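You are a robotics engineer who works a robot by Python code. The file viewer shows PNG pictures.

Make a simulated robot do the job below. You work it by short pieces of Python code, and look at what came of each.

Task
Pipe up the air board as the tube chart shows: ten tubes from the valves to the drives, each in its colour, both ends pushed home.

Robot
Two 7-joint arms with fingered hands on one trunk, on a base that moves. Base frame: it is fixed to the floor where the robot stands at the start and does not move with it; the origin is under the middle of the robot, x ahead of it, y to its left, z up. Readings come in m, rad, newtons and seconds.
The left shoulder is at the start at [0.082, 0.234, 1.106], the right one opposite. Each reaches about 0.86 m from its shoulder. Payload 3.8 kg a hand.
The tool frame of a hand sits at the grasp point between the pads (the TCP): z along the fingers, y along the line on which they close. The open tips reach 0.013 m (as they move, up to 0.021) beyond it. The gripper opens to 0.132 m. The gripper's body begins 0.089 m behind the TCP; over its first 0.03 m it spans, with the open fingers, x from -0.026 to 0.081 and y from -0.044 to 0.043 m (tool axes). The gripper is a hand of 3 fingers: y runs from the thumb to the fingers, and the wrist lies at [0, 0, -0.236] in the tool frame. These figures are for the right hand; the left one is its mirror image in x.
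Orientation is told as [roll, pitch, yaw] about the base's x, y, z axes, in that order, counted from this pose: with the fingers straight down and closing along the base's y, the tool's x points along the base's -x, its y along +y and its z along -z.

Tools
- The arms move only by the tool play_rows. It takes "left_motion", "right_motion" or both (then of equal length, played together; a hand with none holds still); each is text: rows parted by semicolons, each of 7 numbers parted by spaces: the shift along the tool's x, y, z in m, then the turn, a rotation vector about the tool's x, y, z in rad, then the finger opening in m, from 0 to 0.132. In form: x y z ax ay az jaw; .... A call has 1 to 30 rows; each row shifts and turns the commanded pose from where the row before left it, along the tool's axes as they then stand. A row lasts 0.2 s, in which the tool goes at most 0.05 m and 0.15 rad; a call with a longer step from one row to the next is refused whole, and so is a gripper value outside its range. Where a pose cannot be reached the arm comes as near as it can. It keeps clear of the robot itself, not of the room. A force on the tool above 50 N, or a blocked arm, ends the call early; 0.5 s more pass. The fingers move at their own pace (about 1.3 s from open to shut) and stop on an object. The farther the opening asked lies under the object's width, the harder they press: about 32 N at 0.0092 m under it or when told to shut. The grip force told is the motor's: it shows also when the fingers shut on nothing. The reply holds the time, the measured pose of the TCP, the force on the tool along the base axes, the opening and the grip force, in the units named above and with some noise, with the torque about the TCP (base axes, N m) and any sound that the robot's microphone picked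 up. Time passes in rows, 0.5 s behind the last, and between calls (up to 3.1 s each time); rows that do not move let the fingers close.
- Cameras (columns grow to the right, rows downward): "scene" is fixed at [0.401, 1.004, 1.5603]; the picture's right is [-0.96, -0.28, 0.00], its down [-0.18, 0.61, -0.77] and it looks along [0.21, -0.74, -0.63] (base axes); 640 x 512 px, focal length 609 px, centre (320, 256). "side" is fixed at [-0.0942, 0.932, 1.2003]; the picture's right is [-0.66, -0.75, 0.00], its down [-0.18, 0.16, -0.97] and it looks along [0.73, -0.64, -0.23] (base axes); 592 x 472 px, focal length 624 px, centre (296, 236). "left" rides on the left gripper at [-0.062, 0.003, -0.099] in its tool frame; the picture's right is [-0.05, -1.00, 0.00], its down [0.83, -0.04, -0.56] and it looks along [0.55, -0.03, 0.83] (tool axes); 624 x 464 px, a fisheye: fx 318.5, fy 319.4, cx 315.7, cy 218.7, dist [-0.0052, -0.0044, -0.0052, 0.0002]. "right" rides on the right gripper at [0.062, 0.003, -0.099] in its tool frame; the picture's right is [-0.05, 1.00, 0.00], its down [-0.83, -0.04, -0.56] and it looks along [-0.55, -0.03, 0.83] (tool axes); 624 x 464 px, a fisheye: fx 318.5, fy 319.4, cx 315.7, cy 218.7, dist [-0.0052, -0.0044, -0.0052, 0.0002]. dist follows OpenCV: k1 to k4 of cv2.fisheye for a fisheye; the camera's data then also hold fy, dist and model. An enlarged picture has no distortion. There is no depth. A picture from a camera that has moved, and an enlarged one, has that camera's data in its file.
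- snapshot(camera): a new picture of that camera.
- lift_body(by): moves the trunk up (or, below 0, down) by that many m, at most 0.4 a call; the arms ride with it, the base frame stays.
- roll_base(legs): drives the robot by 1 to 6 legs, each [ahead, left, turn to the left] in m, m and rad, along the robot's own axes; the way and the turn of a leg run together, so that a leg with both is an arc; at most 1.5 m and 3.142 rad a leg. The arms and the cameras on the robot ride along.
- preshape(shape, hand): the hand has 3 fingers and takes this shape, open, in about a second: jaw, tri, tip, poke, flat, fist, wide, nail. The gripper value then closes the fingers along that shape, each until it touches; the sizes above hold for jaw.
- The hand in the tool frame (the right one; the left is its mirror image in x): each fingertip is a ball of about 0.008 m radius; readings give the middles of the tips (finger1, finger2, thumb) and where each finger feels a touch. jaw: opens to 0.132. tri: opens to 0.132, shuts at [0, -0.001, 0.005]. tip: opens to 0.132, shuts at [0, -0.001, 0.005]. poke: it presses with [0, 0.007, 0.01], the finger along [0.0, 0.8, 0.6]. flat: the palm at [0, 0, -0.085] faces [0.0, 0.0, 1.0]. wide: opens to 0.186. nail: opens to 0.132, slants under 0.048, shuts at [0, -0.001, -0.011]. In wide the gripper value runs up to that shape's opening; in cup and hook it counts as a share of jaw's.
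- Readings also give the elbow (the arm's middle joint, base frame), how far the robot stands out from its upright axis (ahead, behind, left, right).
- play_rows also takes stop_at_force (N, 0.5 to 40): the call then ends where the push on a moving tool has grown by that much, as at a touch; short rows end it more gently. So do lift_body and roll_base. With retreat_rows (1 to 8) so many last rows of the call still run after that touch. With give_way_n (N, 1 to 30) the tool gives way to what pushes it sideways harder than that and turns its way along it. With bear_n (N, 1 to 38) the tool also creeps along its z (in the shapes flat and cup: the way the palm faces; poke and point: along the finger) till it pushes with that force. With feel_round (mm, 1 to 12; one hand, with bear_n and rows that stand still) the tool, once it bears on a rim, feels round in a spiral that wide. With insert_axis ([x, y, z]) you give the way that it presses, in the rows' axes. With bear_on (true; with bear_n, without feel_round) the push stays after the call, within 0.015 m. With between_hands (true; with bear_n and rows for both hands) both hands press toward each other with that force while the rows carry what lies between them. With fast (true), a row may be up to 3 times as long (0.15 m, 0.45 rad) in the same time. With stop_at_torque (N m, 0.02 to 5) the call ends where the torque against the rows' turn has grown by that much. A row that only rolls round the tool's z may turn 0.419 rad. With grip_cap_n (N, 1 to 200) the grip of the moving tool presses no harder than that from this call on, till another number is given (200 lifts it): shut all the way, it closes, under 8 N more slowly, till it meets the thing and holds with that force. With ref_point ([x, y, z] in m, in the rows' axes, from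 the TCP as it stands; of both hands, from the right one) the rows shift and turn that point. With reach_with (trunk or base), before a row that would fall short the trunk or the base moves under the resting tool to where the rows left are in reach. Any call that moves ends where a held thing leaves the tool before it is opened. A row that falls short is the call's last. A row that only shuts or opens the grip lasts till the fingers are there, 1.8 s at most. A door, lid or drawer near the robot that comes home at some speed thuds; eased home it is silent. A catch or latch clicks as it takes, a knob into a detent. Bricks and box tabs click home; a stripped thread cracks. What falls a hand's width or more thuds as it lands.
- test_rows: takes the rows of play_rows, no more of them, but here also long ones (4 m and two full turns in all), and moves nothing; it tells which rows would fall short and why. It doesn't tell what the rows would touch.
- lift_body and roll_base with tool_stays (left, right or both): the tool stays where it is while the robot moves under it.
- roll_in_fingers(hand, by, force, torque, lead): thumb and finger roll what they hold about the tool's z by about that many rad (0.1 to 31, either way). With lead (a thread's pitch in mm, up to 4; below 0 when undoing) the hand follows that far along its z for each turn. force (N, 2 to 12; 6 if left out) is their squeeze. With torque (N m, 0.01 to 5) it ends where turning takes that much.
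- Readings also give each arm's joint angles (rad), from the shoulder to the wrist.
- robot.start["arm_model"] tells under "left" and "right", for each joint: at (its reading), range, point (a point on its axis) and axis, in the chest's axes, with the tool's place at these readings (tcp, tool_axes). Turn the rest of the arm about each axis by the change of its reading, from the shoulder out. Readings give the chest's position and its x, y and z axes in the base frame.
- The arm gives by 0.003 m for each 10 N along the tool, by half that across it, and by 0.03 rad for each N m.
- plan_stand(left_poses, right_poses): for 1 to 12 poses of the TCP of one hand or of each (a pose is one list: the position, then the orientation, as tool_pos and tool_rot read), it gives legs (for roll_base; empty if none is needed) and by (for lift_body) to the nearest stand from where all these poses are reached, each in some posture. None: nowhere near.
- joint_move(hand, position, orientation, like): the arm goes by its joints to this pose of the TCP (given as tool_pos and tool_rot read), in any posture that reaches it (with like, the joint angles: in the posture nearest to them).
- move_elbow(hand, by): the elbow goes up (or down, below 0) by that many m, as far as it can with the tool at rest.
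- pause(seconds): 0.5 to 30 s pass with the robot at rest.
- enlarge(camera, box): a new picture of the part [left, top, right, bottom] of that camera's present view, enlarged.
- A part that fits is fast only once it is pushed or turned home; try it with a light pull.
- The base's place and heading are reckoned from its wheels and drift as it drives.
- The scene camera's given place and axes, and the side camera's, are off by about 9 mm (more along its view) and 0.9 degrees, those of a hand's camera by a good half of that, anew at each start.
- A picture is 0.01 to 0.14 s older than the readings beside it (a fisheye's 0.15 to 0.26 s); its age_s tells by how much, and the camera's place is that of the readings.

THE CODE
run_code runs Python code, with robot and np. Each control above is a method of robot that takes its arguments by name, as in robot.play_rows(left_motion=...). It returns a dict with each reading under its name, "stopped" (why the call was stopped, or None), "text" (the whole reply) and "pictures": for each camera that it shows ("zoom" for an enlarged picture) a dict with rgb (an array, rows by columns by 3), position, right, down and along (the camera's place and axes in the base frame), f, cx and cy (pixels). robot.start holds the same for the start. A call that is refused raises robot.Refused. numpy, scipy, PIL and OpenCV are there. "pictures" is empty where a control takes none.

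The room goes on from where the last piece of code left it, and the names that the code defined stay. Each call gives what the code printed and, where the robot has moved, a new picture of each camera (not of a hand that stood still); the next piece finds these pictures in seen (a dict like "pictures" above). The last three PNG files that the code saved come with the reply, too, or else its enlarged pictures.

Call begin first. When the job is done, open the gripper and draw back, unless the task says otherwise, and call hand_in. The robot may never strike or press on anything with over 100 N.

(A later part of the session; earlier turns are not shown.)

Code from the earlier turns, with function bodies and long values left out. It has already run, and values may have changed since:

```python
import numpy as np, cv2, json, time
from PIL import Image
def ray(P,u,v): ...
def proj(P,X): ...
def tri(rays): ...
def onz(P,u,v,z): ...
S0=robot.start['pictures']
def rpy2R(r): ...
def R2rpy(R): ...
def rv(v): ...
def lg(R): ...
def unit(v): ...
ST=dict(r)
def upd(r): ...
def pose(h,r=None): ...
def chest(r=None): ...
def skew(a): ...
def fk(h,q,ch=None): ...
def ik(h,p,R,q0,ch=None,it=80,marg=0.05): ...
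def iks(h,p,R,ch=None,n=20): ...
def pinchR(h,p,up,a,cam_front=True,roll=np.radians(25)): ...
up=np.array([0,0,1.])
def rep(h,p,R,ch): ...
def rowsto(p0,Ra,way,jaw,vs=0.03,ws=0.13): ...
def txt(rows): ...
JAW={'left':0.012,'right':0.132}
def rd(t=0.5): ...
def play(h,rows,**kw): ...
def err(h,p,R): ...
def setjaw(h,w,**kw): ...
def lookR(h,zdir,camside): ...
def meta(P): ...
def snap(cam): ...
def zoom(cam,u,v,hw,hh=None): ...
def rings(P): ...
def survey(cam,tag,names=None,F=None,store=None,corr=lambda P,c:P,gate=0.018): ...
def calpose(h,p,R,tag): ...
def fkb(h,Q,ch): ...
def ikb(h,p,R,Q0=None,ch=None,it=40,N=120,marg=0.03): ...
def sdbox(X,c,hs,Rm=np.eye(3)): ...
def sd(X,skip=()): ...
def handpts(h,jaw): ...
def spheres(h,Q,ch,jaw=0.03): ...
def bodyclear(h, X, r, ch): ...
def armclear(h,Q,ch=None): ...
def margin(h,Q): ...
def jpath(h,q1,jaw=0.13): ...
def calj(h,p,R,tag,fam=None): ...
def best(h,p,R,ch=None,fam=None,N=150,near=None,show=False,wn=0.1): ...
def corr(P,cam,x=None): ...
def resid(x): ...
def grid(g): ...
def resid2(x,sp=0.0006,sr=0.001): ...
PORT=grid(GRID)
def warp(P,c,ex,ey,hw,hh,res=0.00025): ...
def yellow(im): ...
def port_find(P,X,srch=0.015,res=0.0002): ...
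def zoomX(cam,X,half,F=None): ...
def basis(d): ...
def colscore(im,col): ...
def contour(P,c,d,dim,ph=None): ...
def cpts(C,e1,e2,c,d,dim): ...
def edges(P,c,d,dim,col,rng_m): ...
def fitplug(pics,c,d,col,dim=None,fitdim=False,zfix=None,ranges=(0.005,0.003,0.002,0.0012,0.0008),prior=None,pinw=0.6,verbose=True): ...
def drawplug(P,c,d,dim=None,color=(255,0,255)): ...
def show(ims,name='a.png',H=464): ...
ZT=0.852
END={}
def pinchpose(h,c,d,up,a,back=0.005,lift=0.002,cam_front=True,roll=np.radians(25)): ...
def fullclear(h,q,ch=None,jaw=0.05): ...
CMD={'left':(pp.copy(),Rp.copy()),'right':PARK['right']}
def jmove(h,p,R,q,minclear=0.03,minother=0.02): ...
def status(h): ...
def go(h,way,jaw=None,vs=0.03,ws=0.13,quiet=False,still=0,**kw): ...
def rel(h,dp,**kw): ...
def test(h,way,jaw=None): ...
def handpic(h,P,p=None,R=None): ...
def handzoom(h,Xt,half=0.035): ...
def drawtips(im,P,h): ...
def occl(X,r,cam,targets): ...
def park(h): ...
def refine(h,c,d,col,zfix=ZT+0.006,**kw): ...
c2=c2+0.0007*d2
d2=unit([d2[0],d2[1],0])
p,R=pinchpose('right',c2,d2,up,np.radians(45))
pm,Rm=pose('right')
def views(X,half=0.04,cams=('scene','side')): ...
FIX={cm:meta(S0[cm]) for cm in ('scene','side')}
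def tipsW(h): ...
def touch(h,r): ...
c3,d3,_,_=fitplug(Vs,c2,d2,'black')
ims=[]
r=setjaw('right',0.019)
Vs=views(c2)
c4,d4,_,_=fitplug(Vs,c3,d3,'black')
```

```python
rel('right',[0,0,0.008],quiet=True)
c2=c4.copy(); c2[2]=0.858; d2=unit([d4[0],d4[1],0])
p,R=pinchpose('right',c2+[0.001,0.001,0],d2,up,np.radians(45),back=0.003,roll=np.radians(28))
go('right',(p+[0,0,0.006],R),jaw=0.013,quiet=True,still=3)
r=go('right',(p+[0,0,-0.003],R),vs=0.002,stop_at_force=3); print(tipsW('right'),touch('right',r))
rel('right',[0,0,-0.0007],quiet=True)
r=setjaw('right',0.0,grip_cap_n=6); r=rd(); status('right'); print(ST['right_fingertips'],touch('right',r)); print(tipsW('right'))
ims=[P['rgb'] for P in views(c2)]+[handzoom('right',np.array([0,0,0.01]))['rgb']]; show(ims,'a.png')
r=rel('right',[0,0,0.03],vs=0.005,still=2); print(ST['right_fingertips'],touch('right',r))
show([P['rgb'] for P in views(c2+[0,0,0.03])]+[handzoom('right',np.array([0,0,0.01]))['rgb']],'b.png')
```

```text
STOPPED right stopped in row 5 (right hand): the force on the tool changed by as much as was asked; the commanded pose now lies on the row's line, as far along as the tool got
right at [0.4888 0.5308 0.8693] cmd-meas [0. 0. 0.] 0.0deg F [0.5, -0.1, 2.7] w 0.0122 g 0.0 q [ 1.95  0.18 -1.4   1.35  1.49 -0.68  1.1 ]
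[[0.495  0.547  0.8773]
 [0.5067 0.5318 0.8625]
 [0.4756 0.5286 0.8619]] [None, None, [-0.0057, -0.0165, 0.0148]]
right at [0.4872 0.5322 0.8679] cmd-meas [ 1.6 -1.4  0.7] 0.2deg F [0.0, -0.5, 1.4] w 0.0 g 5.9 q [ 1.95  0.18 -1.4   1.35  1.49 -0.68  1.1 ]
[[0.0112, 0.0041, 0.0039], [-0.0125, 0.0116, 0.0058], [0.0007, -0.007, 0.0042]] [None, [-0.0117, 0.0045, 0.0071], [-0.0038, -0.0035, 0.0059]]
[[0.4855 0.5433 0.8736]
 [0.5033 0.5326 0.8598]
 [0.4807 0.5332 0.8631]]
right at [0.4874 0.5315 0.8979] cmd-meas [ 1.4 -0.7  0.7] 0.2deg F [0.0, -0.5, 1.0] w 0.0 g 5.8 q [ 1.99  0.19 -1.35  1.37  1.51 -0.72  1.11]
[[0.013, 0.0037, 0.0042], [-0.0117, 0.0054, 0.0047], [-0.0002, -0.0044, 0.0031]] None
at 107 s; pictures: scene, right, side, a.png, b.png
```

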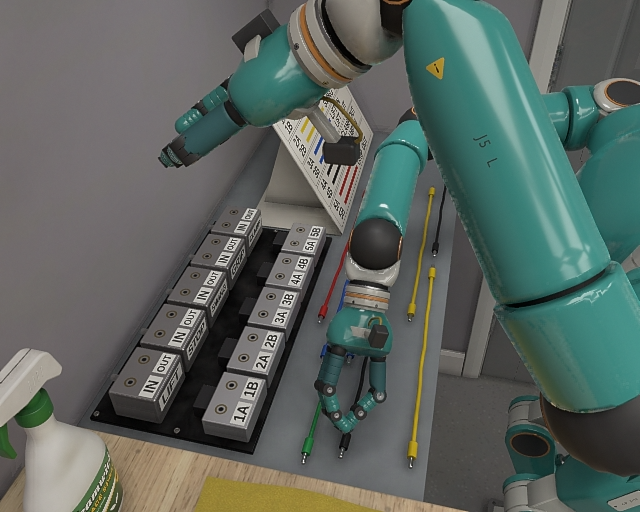

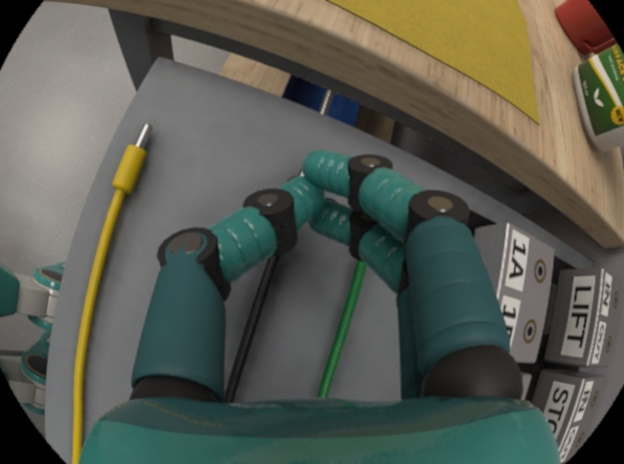

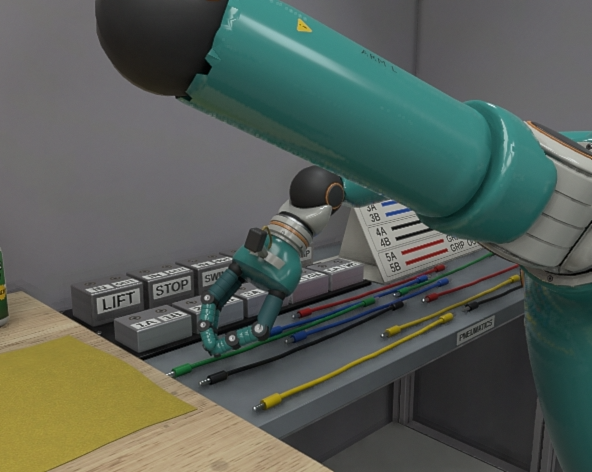

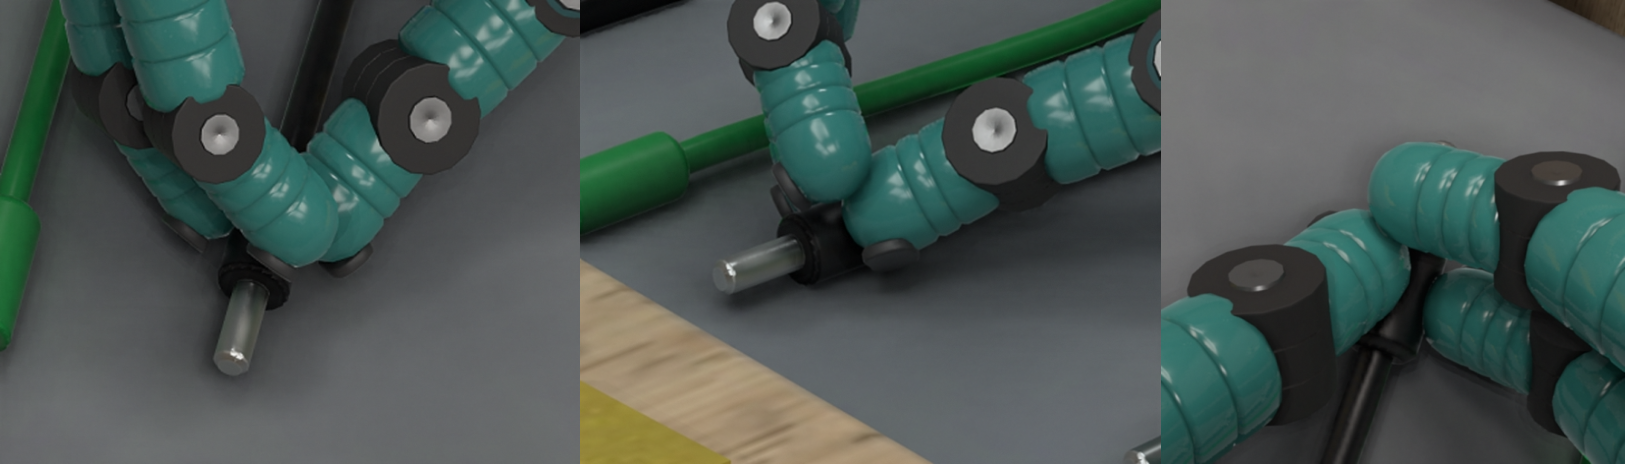

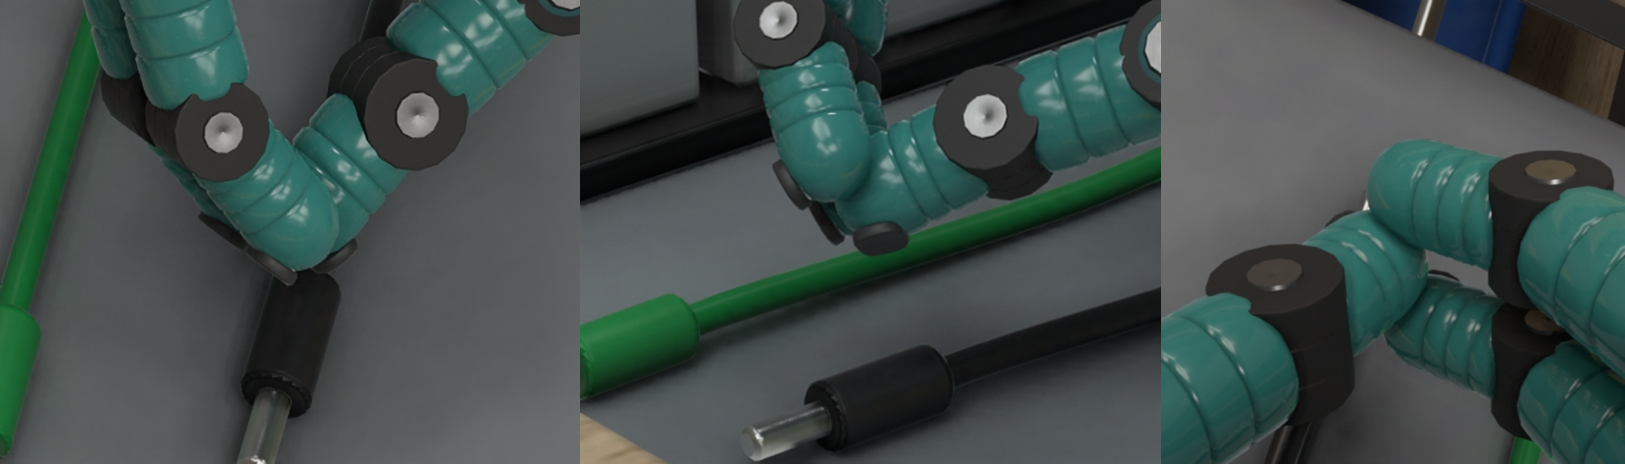

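```python
Vs=views(c2); c,d,_,_=fitplug(Vs,c2+[0.004,0,0],d2,'black')
rel('right',[0,-0.05,0.15],jaw=0.022,quiet=True)
r=upd(robot.preshape(shape='nail',hand='right')); setjaw('right',0.022,grip_cap_n=200); print(ST['right_fingertips'])
ZN=-0.0117
def crossR(h,d,z):
    """plug across the tool: pin points away from the camera"""
    d=unit(d); z=unit(np.array(z,float)-d*(np.array(z,float)@d)); x=-d if h=='right' else d
    return np.array([x,np.cross(z,x),z]).T
d=unit([d[0],d[1],0]); R=crossR('right',d,-up); p=np.array([c[0],c[1],ZT-0.002])
print(p); q=best('right',p,R,fam=1,show=True); q1=best('right',p+[0,0,0.12],R,fam=1,show=True); print(jpath('right',q1))
for az in (0,20,40,60):
    Ri=crossR('right',-up,[np.cos(np.radians(az)),np.sin(np.radians(az)),0]); Ri=rv(np.radians(8)*np.cross(up,Ri[:,2]))@Ri
    q=best('right',PORT['4A']+[0,0,0.02]+0.0117*Ri[:,2],Ri,fam=1,show=True)
    if q is not None: print(az,fullclear('right',q,jaw=0.012))
```

```text
plug black [0.4877 0.5326 0.8576] [ 0.0071  0.9999 -0.0079] inl 67 / 75 
right at [0.4856 0.4828 1.0478] cmd-meas [ 3.2 -2.   0.8] 0.4deg F [-0.1, -0.1, 0.0] w 0.0213 g 0.0 q [ 2.18  0.4  -1.18  1.52  1.71 -0.92  1.14]
[[0.0122, 0.0178, -0.0108], [-0.0128, 0.0179, -0.0113], [-0.0002, -0.0215, -0.0119]]
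[0.4877 0.5326 0.85  ]
right none
right none
Traceback (most recent call last):
  File "code32", line 11, in <module>
    print(p); q=best('right',p,R,fam=1,show=True); q1=best('right',p+[0,0,0.12],R,fam=1,show=True); print(jpath('right',q1))
                                                                                                          ~~~~~^^^^^^^^^^^^
  File "code12", line 76, in jpath
    q0=np.array(ST[h+'_joint angles']); Q=q0+np.linspace(0,1,30)[:,None]*(q1-q0)
                                                                          ~~^~~
TypeError: unsupported operand type(s) for -: 'NoneType' and 'float'
at 112 s; pictures: scene, right, side, 369_zoom.png, 370_zoom.png
```

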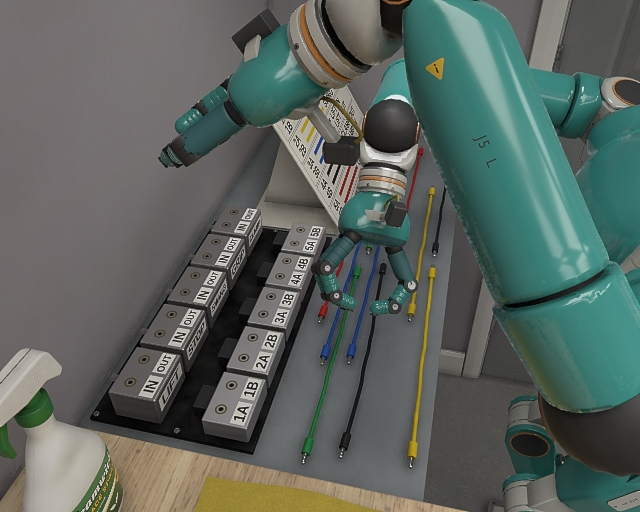

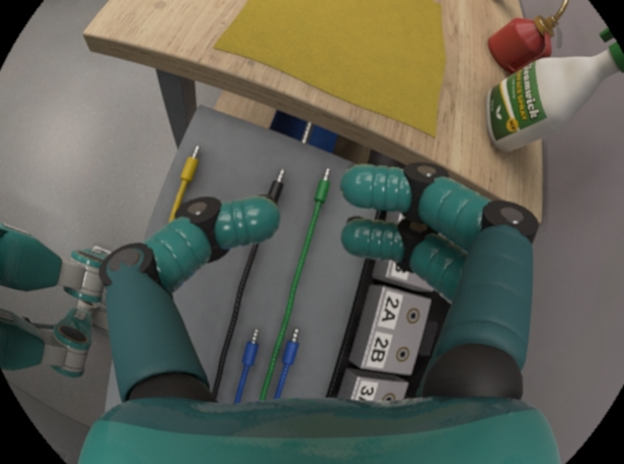

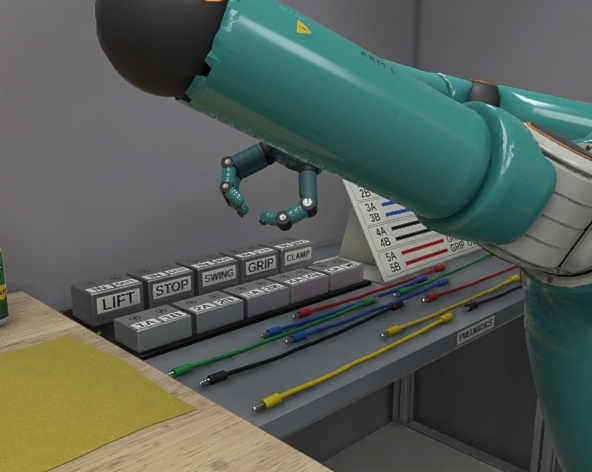

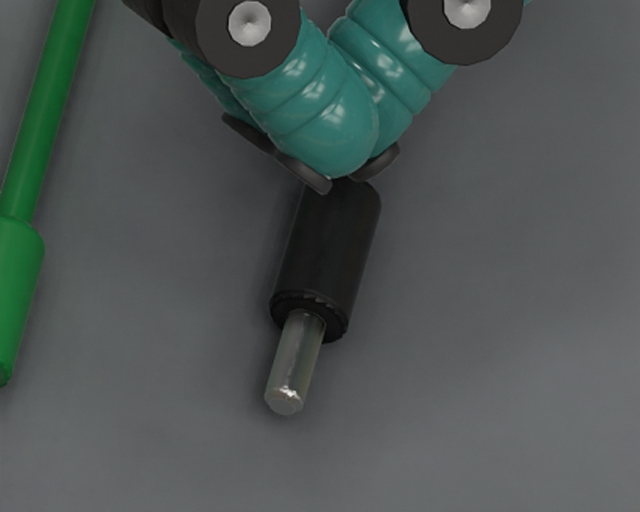

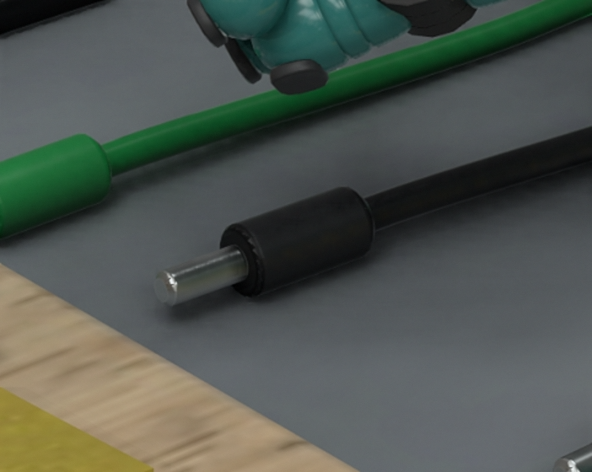

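```python
park('right')
upd(robot.preshape(shape='nail',hand='left')); setjaw('left',0.02); print(ST['left_fingertips'])
R=crossR('left',d,-up); p=np.array([c[0],c[1],ZT-0.002])
q=best('left',p,R,fam=1,show=True); q1=best('left',p+[0,0,0.12],R,fam=1,show=True,near=q); print(jpath('left',q1))
def insR(h,az,tilt):
    Ri=crossR(h,-up,[np.cos(np.radians(az)),np.sin(np.radians(az)),0]); return rv(np.radians(tilt)*np.cross(up,Ri[:,2]))@Ri
for k in ['4A','CLAMP_OUT']:
  for az in (0,-20,-40,-60):
    Ri=insR('left',az,8)
    q=best('left',PORT[k]+[0,0,0.02]+0.0117*Ri[:,2],Ri,fam=1,show=True)
    if q is not None: print(k,az,Ri[:,2],fullclear('left',q,jaw=0.012))
```

```text
jmove 0.092 chart 0.189 stopped None [2.63, 1.302, -1.712, 2.271, 1.337, -1.511, -0.267] err [-0.8 -0.6 -1.2]
[[-0.0111, 0.0173, -0.0102], [0.0118, 0.0175, -0.0109], [0.0001, -0.0193, -0.0115]]
left [ 0.93  1.51 -0.43  2.15 -1.6   1.63 -2.28] marg 0.37 clear 0.096 elbow [0.27 0.74 1.07]
left [ 1.73  1.75 -1.03  2.11 -1.26  1.63 -2.33] marg 0.37 clear 0.164 elbow [0.27 0.73 1.18]
(np.float64(0.08), 'valves', 29, 'other arm', np.float64(0.202))
left [ 2.45  0.39 -2.49  2.07 -2.79  1.58  1.25] marg 0.07 clear 0.049 elbow [0.46 0.37 1.22]
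4A 0 [ 0.9903  0.     -0.1392] [-0.0038]
left [ 1.54  1.05 -1.49  2.16  2.79  1.15  0.24] marg 0.07 clear 0.049 elbow [0.42 0.63 1.04]
4A -20 [ 0.9305 -0.3387 -0.1392] [-0.0038]
left [ 1.98  1.14 -2.07  2.06  2.37  0.82  0.88] marg 0.45 clear 0.049 elbow [0.42 0.62 1.14]
4A -40 [ 0.7586 -0.6365 -0.1392] [-0.0038]
left [ 1.84  1.22 -1.89  1.83  1.44  0.49  1.64] marg 0.68 clear 0.036 elbow [0.4  0.65 1.12]
4A -60 [ 0.4951 -0.8576 -0.1392] [-0.0036]
left [ 2.29  0.23 -2.25  1.3  -2.67  1.17  0.81] marg 0.19 clear 0.044 elbow [0.46 0.33 1.16]
CLAMP_OUT 0 [ 0.9903  0.     -0.1392] [-0.0048]
left none
left [ 2.15  0.62 -2.15  1.4   2.51  0.64  1.2 ] marg 0.35 clear 0.028 elbow [0.48 0.46 1.15]
CLAMP_OUT -40 [ 0.7586 -0.6365 -0.1392] [-0.0048]
left [ 1.81  0.72 -1.61  1.13  0.81  0.33  2.36] marg 0.64 clear 0.028 elbow [0.47 0.51 1.07]
CLAMP_OUT -60 [ 0.4951 -0.8576 -0.1392] [-0.0055]
at 118 s; pictures: scene, right, side
```

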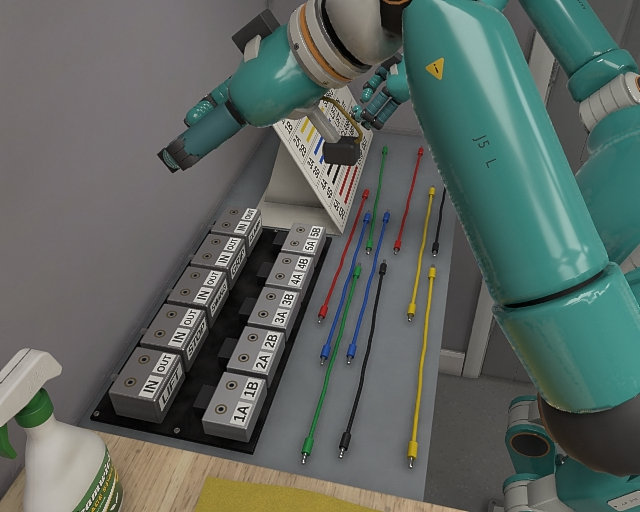

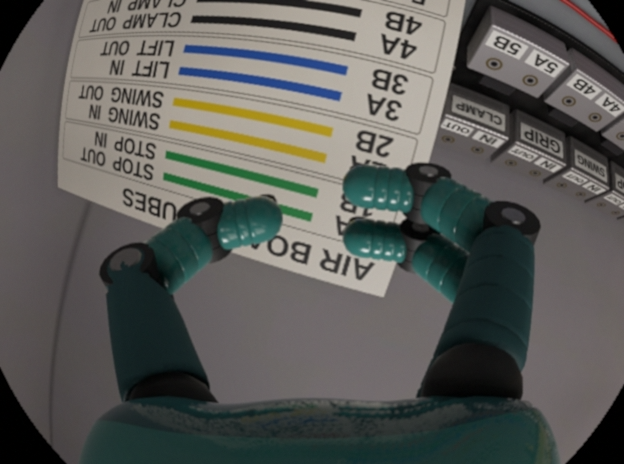

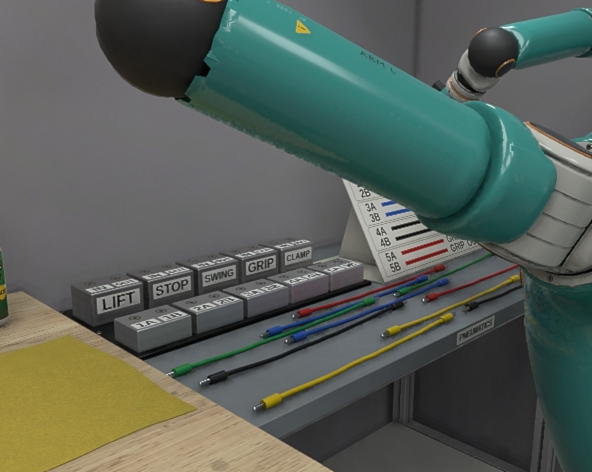

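```python
q=best('left',p,R,fam=-1,show=True); q1=best('left',p+[0,0,0.12],R,fam=-1,show=True,near=q)
jmove('left',p+[0,0,0.12],R,q1); print(test('left',(p,R)))
go('left',(p+[0,0,0.022],R),still=2)
c2,d2,im,_=refine('left',c,d,'black')
Vs=views(c+[0,0,0.01],0.05)
show([im]+[P['rgb'] for P in Vs])
```

```text
left [ 0.92  1.5  -0.41  2.15  1.54 -1.64  0.86] marg 0.37 clear 0.092 elbow [0.27 0.74 1.07]
left [ 1.72  1.75 -1.03  2.11  1.89 -1.63  0.82] marg 0.37 clear 0.164 elbow [0.27 0.73 1.18]
jmove 0.081 wood 0.367 stopped None [1.749, 1.752, -1.038, 2.115, 1.888, -1.639, 0.822] err [-1.6 -0.4  0.3]
every row is in reach
left at [0.4846 0.5333 0.8717] cmd-meas [ 3.1 -0.7  0.3] 0.2deg F [0.0, -0.6, -0.3] w 0.0198 g 0.2 q [ 1.55  1.73 -1.13  2.19  1.7  -1.4   0.85]
plug black [0.4891 0.5311 0.858 ] [ 0.0106  0.9999 -0.0016] inl 39 / 51 
shift [ 1.3634 -1.5264  0.3351]
at 122 s; pictures: scene, left, side, a.png
```

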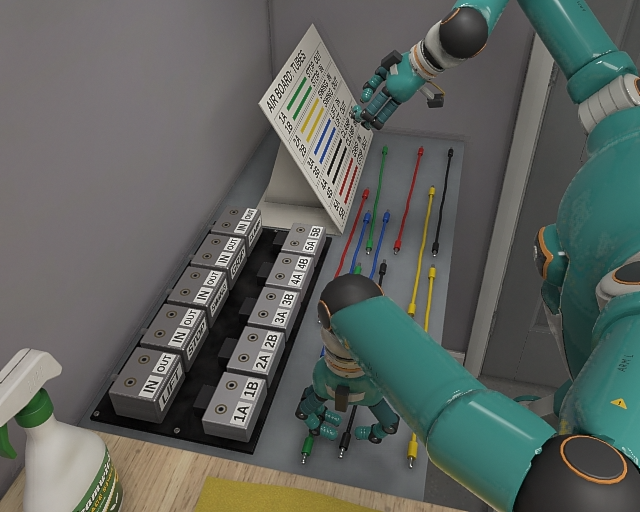

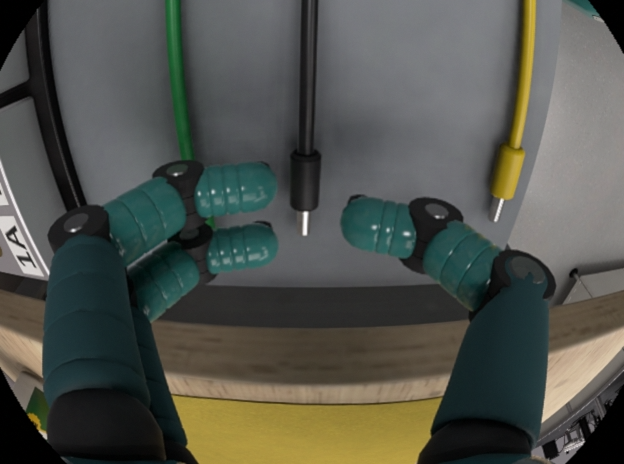

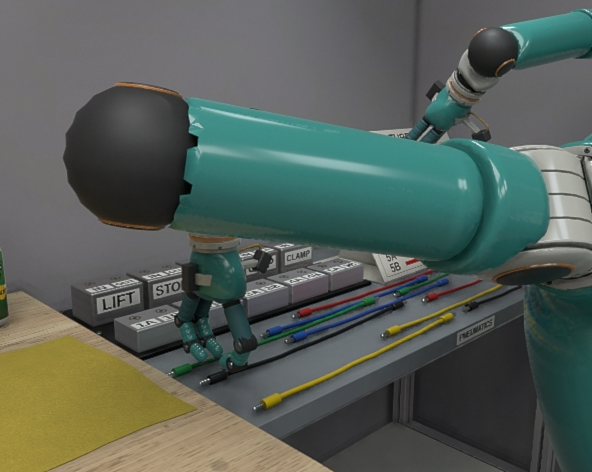

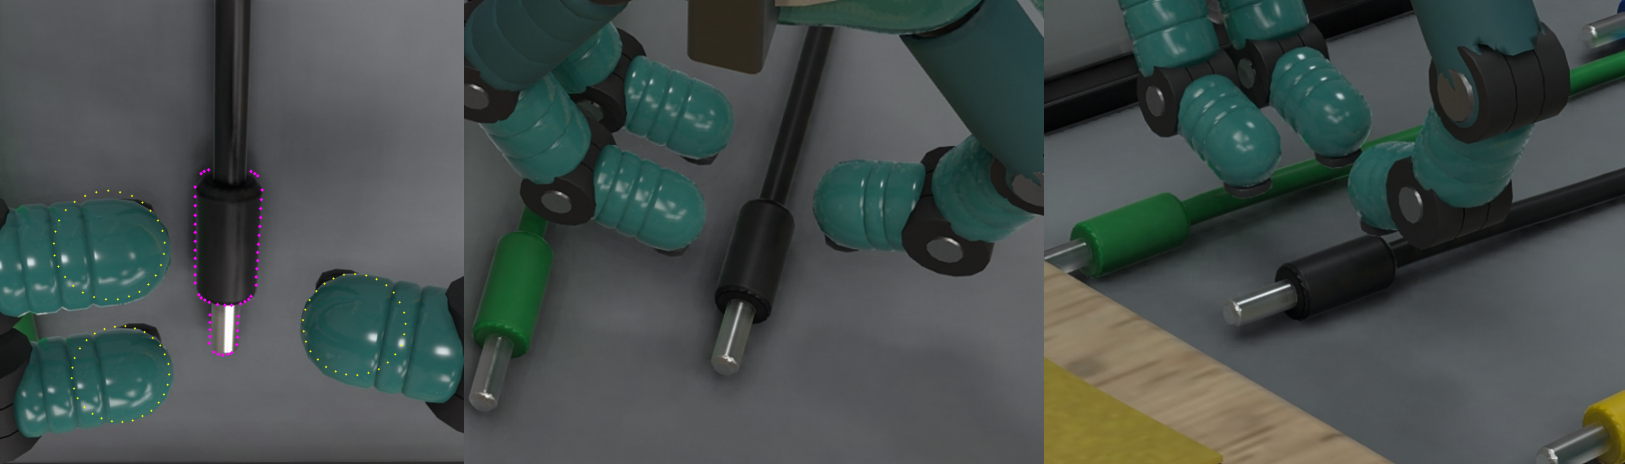

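```python
p=np.array([c2[0],c2[1]+0.001,ZT-0.002])
go('left',(p+[0,0,0.008],R),quiet=True)
r=go('left',(p+[0,0,-0.006],R),vs=0.002,stop_at_force=3); print(tipsW('left'),touch('left',r))
rel('left',[0,0,-0.0007],quiet=True)
r=setjaw('left',0.0,grip_cap_n=5); r=rd(); status('left'); print(ST['left_fingertips'],touch('left',r)); print(tipsW('left'))
ims=[P['rgb'] for P in views(c2)]+[handzoom('left',np.array([0,0,-0.005]))['rgb']]; show(ims,'a.png')
r=rel('left',[0,0,0.03],vs=0.008,still=2); print(ST['left_fingertips'],touch('left',r))
show([P['rgb'] for P in views(c2+[0,0,0.03])]+[handzoom('left',np.array([0,0,-0.005]))['rgb']],'b.png')
```

```text
STOPPED left stopped in row 6 (left hand): the force on the tool changed by as much as was asked; the commanded pose now lies on the row's line, as far along as the tool got
left at [0.4905 0.5317 0.8519] cmd-meas [0. 0. 0.] 0.0deg F [-0.2, -0.5, 1.1] w 0.0199 g 0.1 q [ 1.51  1.7  -1.15  2.18  1.65 -1.37  0.86]
[[0.5088 0.5198 0.8625]
 [0.5087 0.5437 0.8628]
 [0.4712 0.5319 0.8633]] [None, [0.012, 0.0416, -0.0089], None]
left at [0.489  0.5321 0.8517] cmd-meas [ 1.5 -0.4 -0.5] 0.1deg F [0.5, -0.2, 1.0] w 0.006 g 5.0 q [ 1.51  1.7  -1.15  2.18  1.65 -1.37  0.86]
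[[-0.0119, 0.0097, -0.0109], [0.0119, 0.0101, -0.0108], [0.0009, -0.0139, -0.0115]] [[-0.0086, 0.0038, -0.005], [0.01, 0.0037, -0.006], [0.0018, -0.0073, -0.0061]]
[[0.4986 0.5201 0.8626]
 [0.4992 0.5439 0.8626]
 [0.4751 0.5331 0.8632]]
left at [0.4881 0.5329 0.8805] cmd-meas [ 2.4 -1.2  0.7] 0.1deg F [0.1, 1.1, -0.3] w 0.0059 g 5.1 q [ 1.56  1.72 -1.1   2.17  1.71 -1.43  0.85]
[[-0.0119, 0.0097, -0.0109], [0.0119, 0.0101, -0.0108], [0.0009, -0.0139, -0.0115]] [[-0.0086, 0.0042, -0.0051], [0.0102, 0.0035, -0.0055], [0.0025, -0.0073, -0.0054]]
at 127 s; pictures: scene, left, side, a.png, b.png
```

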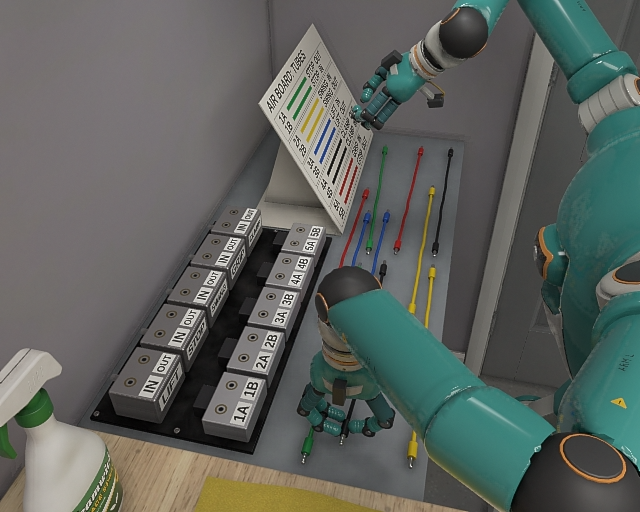

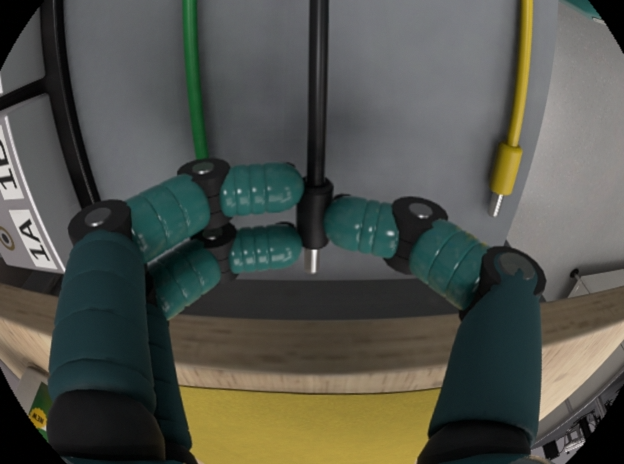

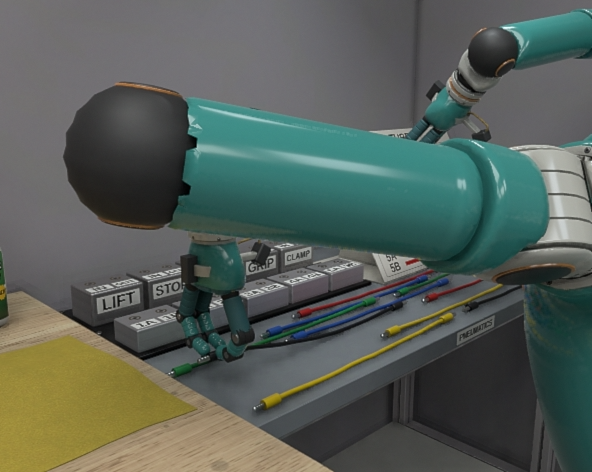

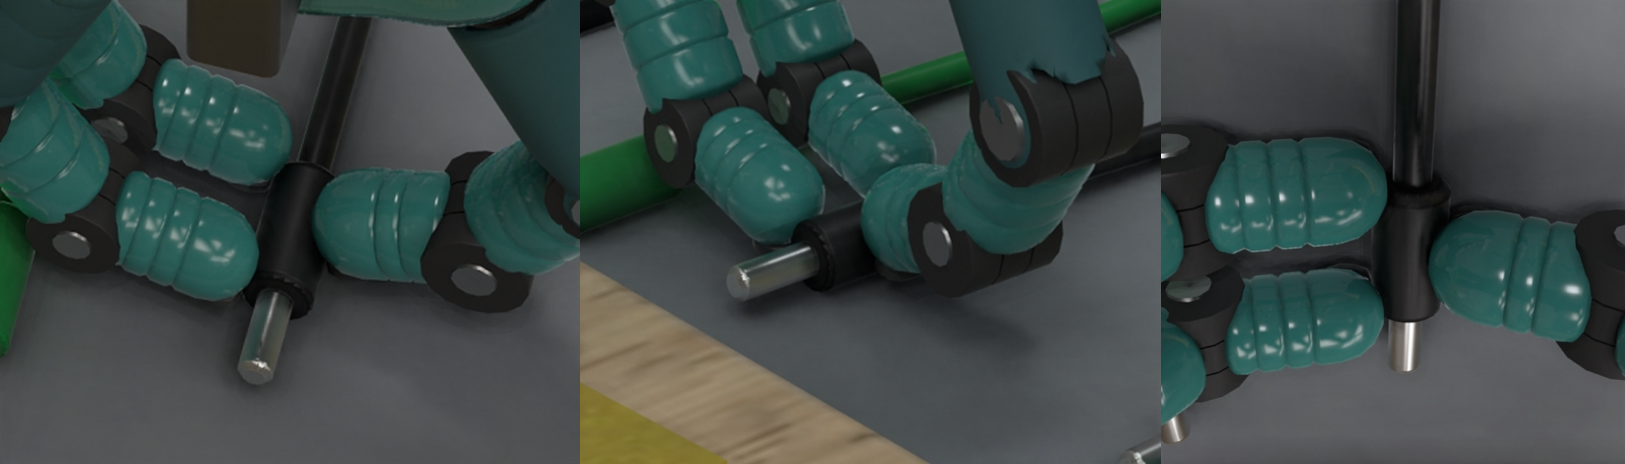

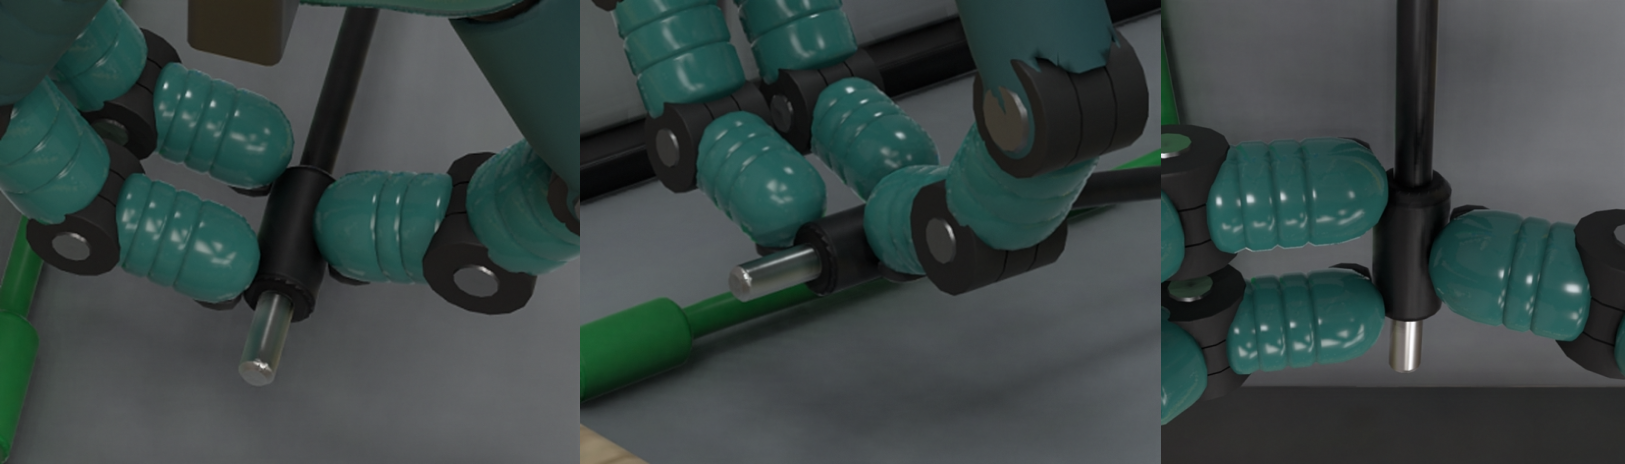

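```python
def inhand(h,c,d,col,half=0.03,extra=(),**kw):
    P=handzoom(h,c+0.005*d,half); Pt=handpic(h,P); pics=[Pt]
    pc,Rc=pose(h)
    for cm in extra:
        Q=zoomX(cm,pc+Rc@c,0.035,FIX[cm]); Q=dict(Q); Q['position']=Rc.T@(Q['position']-pc)
        for k in ('right','down','along'): Q[k]=Rc.T@Q[k]
        pics.append(Q)
    c,d,_,inl=fitplug(pics,c,d,col,**kw)
    return c,d,[drawplug(P,c,d) for P in pics]
ch_,dh,ims=inhand('left',np.array([0.001,-0.001,-0.007]),np.array([1.,0,0]),'black',extra=('scene','side'))
r=rel('left',[0,-0.06,0.12],vs=0.015,still=2); print(ST['left_fingertips'],touch('left',r))
rd(3)
ch_,dh,ims2=inhand('left',ch_,dh,'black')
show(ims+ims2)
a=robot.enlarge(camera='side',box=[120,200,440,430])
Image.fromarray(a['pictures']['zoom']['rgb']).save('b.png')
```

```text
plug black [ 0.0002 -0.0008 -0.0069] [ 0.9958 -0.0884 -0.024 ] inl 75 / 97 
left at [0.4905 0.4723 1.0033] cmd-meas [ 0.  -0.6 -2.1] 0.1deg F [0.1, -0.1, 0.3] w 0.0058 g 4.8 q [ 1.82  1.56 -0.94  2.11  1.93 -1.77  1.04]
[[-0.0119, 0.0097, -0.0109], [0.0119, 0.0101, -0.0108], [0.0009, -0.0139, -0.0115]] [[-0.0087, 0.0037, -0.0042], [0.0102, 0.0044, -0.0062], [0.002, -0.0072, -0.0057]]
plug black [ 0.0022 -0.0024 -0.0042] [ 0.9981 -0.0049 -0.0615] inl 34 / 40
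at 133 s; pictures: scene, left, side, b.png
```

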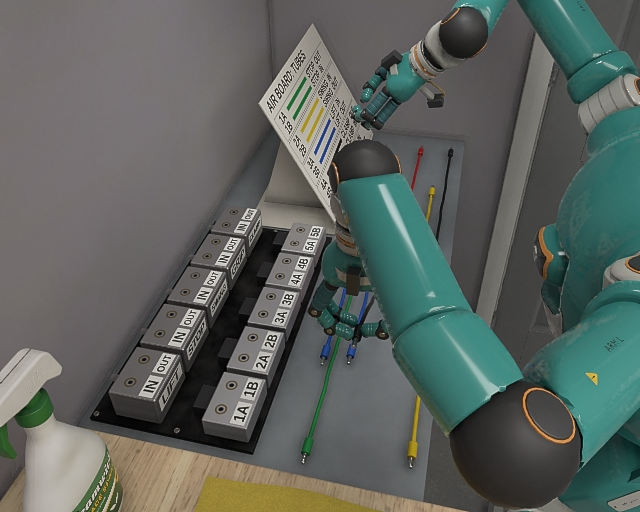

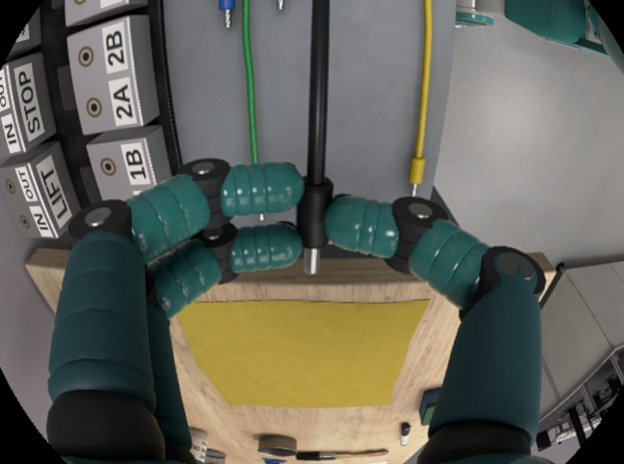

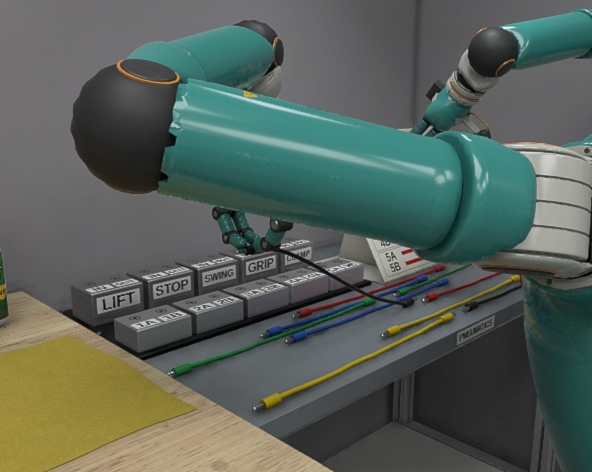

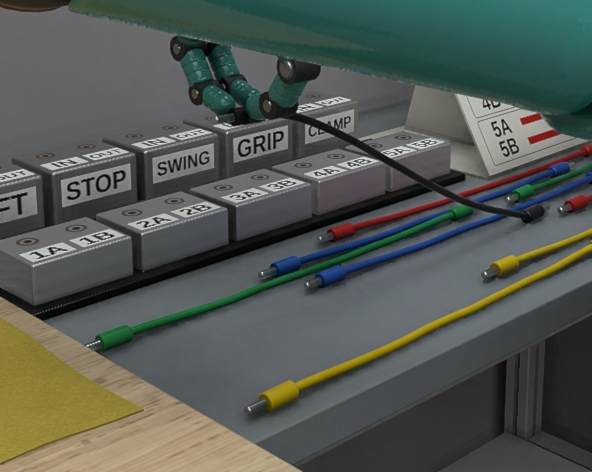

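```python
def showpath(h,q1,ct=np.zeros(3),dt=np.array([1.,0,0]),q0=None,n=8):
    q0=np.array(ST[h+'_joint angles']) if q0 is None else q0
    for f in np.linspace(0,1,n):
        q=q0+f*(q1-q0); t,R,pts,_=fk(h,q); print(round(f,2),t+R@ct,'pin',np.round(R@dt,2),'z',np.round(R[:,2],2),'clr %.3f'%fullclear(h,q)[0])
ch_=np.array([0.001,-0.0015,-0.0055]); dh=np.array([1.,0,0])
for az in (-40,-50,-60):
    Ri=insR('left',az,5)
    for dz in (0.03,0.09):
        pi_=PORT['4B']+[0,0,dz]-Ri@ch_
        q=best('left',pi_,Ri,fam=1,show=True,near=np.array(ST['left_joint angles']),wn=0.05)
Ri=insR('left',-55,5); pi_=PORT['4B']+[-0.04,0.06,0.11]-Ri@ch_
q=best('left',pi_,Ri,fam=1,show=True,near=np.array(ST['left_joint angles']),wn=0.05); showpath('left',q,ch_); print(jpath('left',q))
```

```text
left [ 2.02  1.05 -2.07  2.06  2.43  0.92  0.84] marg 0.43 clear 0.049 elbow [0.44 0.6  1.14]
left [ 2.29  1.07 -2.22  2.14  2.53  0.91  0.93] marg 0.33 clear 0.109 elbow [0.43 0.59 1.21]
left [ 1.81  1.15 -1.8   1.97  2.14  0.59  0.95] marg 0.54 clear 0.049 elbow [0.42 0.64 1.1 ]
left [ 1.82  1.24 -1.64  2.05  2.37  0.46  0.77] marg 0.46 clear 0.104 elbow [0.4  0.65 1.12]
left [ 1.57  1.18 -1.47  1.85  1.46  0.3   1.49] marg 0.66 clear 0.038 elbow [0.4  0.65 1.06]
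left [ 1.55  1.23 -1.28  1.92  1.55  0.13  1.47] marg 0.59 clear 0.084 elbow [0.39 0.67 1.07]
left [ 1.45  1.47 -1.2   2.15  2.01  0.18  1.04] marg 0.36 clear 0.097 elbow [0.33 0.71 1.1 ]
0.0 [0.4883 0.4732 1.0084] pin [0.01 1.   0.  ] z [ 0.  0. -1.] clr 0.131
0.14 [0.5076 0.4216 0.9837] pin [ 0.    0.98 -0.22] z [ 0.04 -0.22 -0.98] clr 0.101
0.29 [0.5259 0.3737 0.9699] pin [-0.02  0.9  -0.43] z [ 0.09 -0.42 -0.9 ] clr 0.079
0.43 [0.5447 0.3328 0.9658] pin [-0.04  0.79 -0.62] z [ 0.16 -0.6  -0.78] clr 0.066
0.57 [0.5646 0.302  0.9697] pin [-0.06  0.63 -0.77] z [ 0.24 -0.74 -0.63] clr 0.061
0.71 [0.5859 0.2834 0.9788] pin [-0.08  0.46 -0.89] z [ 0.34 -0.82 -0.45] clr 0.067
0.86 [0.6078 0.2787 0.9905] pin [-0.07  0.26 -0.96] z [ 0.45 -0.85 -0.27] clr 0.078
1.0 [0.6286 0.2884 1.0019] pin [-0.05  0.07 -1.  ] z [ 0.57 -0.82 -0.09] clr 0.088
(np.float64(0.057), 'valves', 12, 'other arm', np.float64(0.182))
at 133 s; pictures: none, as the robot has not moved
```

```python
def jsteps(h,p,R,q1,n=3,minclear=0.03,cb=None):
    c=jpath(h,q1,JAW[h])
    if c[0]<minclear or c[-1]<0.02: print('NOT moved, path',c); return None
    q0=np.array(ST[h+'_joint angles'])
    for i in range(1,n+1):
        q=q0+(q1-q0)*i/n; t,Rq=(p,R) if i==n else fk(h,q)[:2]
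        r=upd(robot.joint_move(hand=h,position=[float(x) for x in t],orientation=[float(x) for x in R2rpy(Rq)],like=[float(x) for x in q]))
        if r['stopped']: print('STOPPED',r['stopped']); CMD[h]=pose(h); return r
        CMD[h]=(np.array(t,float),Rq)
        if cb: cb()
    status(h); return r
ims=[]
r=jsteps('left',pi_,Ri,q,3,cb=lambda:ims.append(snap('scene')['rgb'][130:480,130:520]))
rd(1); print(ST['left_fingertips'],touch('left',ST)); show(ims)
```

```text
STOPPED stopped (left hand): the held thing left the tool; the commanded pose is now the measured one
[[-0.0125, 0.0031, -0.0107], [0.0112, 0.003, -0.0108], [0.0004, -0.0058, -0.0131]] [[-0.0078, 0.0039, -0.0044], [0.0112, 0.0046, -0.007], [0.0011, -0.0075, -0.0051]]
Traceback (most recent call last):
  File "code38", line 15, in <module>
    rd(1); print(ST['left_fingertips'],touch('left',ST)); show(ims)
                                                          ~~~~^^^^^
  File "code19", line 98, in show
    Image.fromarray(np.hstack([cv2.resize(i,(int(i.shape[1]*H/i.shape[0]),H),interpolation=cv2.INTER_AREA) for i in ims])).save(name)
                    ~~~~~~~~~^^^^^^^^^^^^^^^^^^^^^^^^^^^^^^^^^^^^^^^^^^^^^^^^^^^^^^^^^^^^^^^^^^^^^^^^^^^^^^^^^^^^^^^^^^^^
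ValueError: need at least one array to concatenate
at 135 s; pictures: scene, left, side
```

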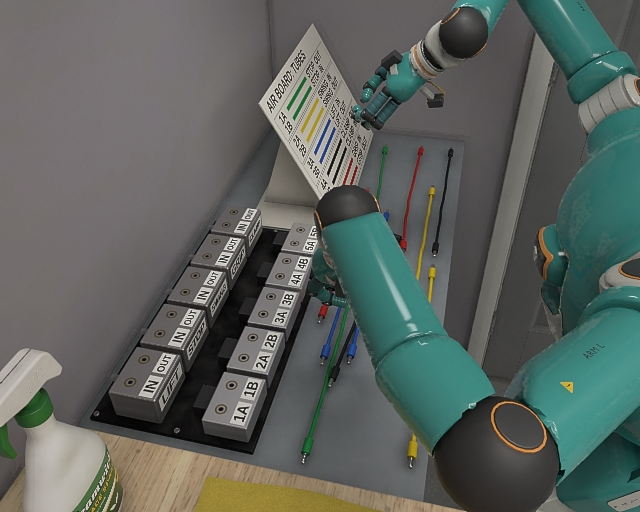

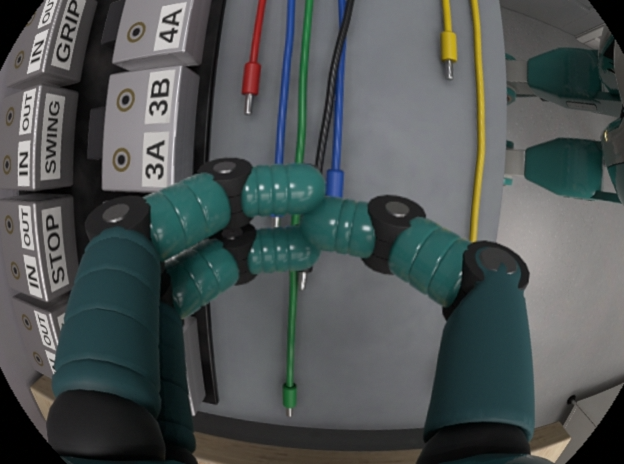

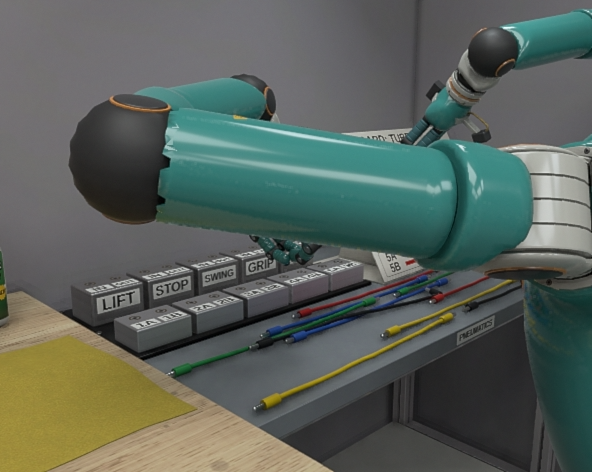

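```python
upd(robot.preshape(shape='jaw',hand='left')); setjaw('left',0.02,grip_cap_n=200); rd(); CMD['left']=pose('left')
c,d=END['g_aL']; Vs=views(c); c,d,_,_=fitplug(Vs,c,d,'green'); d=unit([d[0],d[1],0])
R=crossR('left',d,-up); p=np.array([c[0],c[1],ZT+0.015])
q=best('left',p+[0,0,0.08],R,fam=-1,near=np.array(ST['left_joint angles'])); jmove('left',p+[0,0,0.08],R,q)
go('left',(p+[0,0,0.018],R),still=2)
c2,d2,im,_=refine('left',c,d,'green')
p=np.array([c2[0],c2[1],ZT+0.015])
go('left',(p+[0,0,0.005],R),quiet=True)
r=go('left',(p+[0,0,-0.006],R),vs=0.002,stop_at_force=3); print(tipsW('left'),touch('left',r))
rel('left',[0,0,-0.001],quiet=True)
r=setjaw('left',0.0,grip_cap_n=4); r=rd(); status('left'); print(ST['left_fingertips'],touch('left',r)); print(tipsW('left'))
ch_,dh,ims=inhand('left',np.array([0,-0.001,0.009]),np.array([1.,0,0]),'green',extra=('scene','side')); show(ims,'a.png')
r=rel('left',[0,0,0.008],vs=0.004,still=2); print(ST['left_fingertips'],touch('left',r))
ch_,dh,ims=inhand('left',ch_,dh,'green',extra=('scene','side')); show(ims,'b.png')
```

```text
plug green [0.5346 0.5536 0.8577] [-0.0469  0.9989  0.0004] inl 101 / 104 
jmove 0.051 wood 0.258 stopped None [2.328, 1.702, -1.794, 1.946, 1.876, -1.473, 0.71] err [-0.   0.4  0.5]
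left at [0.5341 0.5543 0.8836] cmd-meas [ 0.5 -0.7  1.4] 0.2deg F [-0.5, -0.1, -0.1] w 0.0206 g 0.0 q [ 2.17  1.66 -1.85  1.97  1.78 -1.29  0.73]
plug green [0.5343 0.553  0.858 ] [-0.0413  0.9991 -0.0044] inl 46 / 57 
shift [-0.3099 -0.6149  0.2595]
STOPPED left stopped in row 6 (left hand): the force on the tool changed by as much as was asked; the commanded pose now lies on the row's line, as far along as the tool got
left at [0.5337 0.552  0.8644] cmd-meas [0. 0. 0.] 0.0deg F [0.3, -0.4, 1.0] w 0.0213 g 0.1 q [ 2.13  1.64 -1.85  1.98  1.76 -1.24  0.75]
[[0.552  0.5407 0.8595]
 [0.5508 0.564  0.8588]
 [0.5145 0.5517 0.8608]] None
left at [0.5338 0.5518 0.8645] cmd-meas [-0.1  0.2 -1.1] 0.0deg F [0.1, -0.6, 2.8] w 0.0081 g 4.5 q [ 2.13  1.64 -1.85  1.98  1.76 -1.24  0.75]
[[-0.0121, 0.0106, 0.0048], [0.0116, 0.0119, 0.0044], [-0.0003, -0.0125, 0.0035]] [[-0.0102, 0.0083, 0.0114], [0.0118, 0.0061, 0.0069], [-0.0003, -0.0075, 0.0077]]
[[0.5449 0.5402 0.8597]
 [0.5452 0.5639 0.8601]
 [0.5213 0.5509 0.861 ]]
plug green [ 0.0016 -0.0003  0.0067] [0.9999 0.0014 0.0119] inl 95 / 127 
left at [0.5339 0.5543 0.8721] cmd-meas [-0.2 -2.3 -0.7] 0.0deg F [-0.2, 0.3, -0.5] w 0.0074 g 3.1 q [ 2.13  1.65 -1.84  1.98  1.76 -1.26  0.74]
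[[-0.0125, 0.0112, 0.0065], [0.0116, 0.0119, 0.0044], [-0.0003, -0.0125, 0.0035]] [[-0.0084, 0.0058, 0.0083], [0.0113, 0.0043, 0.0074], [-0.0001, -0.006, 0.0071]]
plug green [ 0.0014 -0.0001  0.0078] [ 0.9993 -0.0241 -0.028 ] inl 91 / 118
at 150 s; pictures: scene, left, side, a.png, b.png
```

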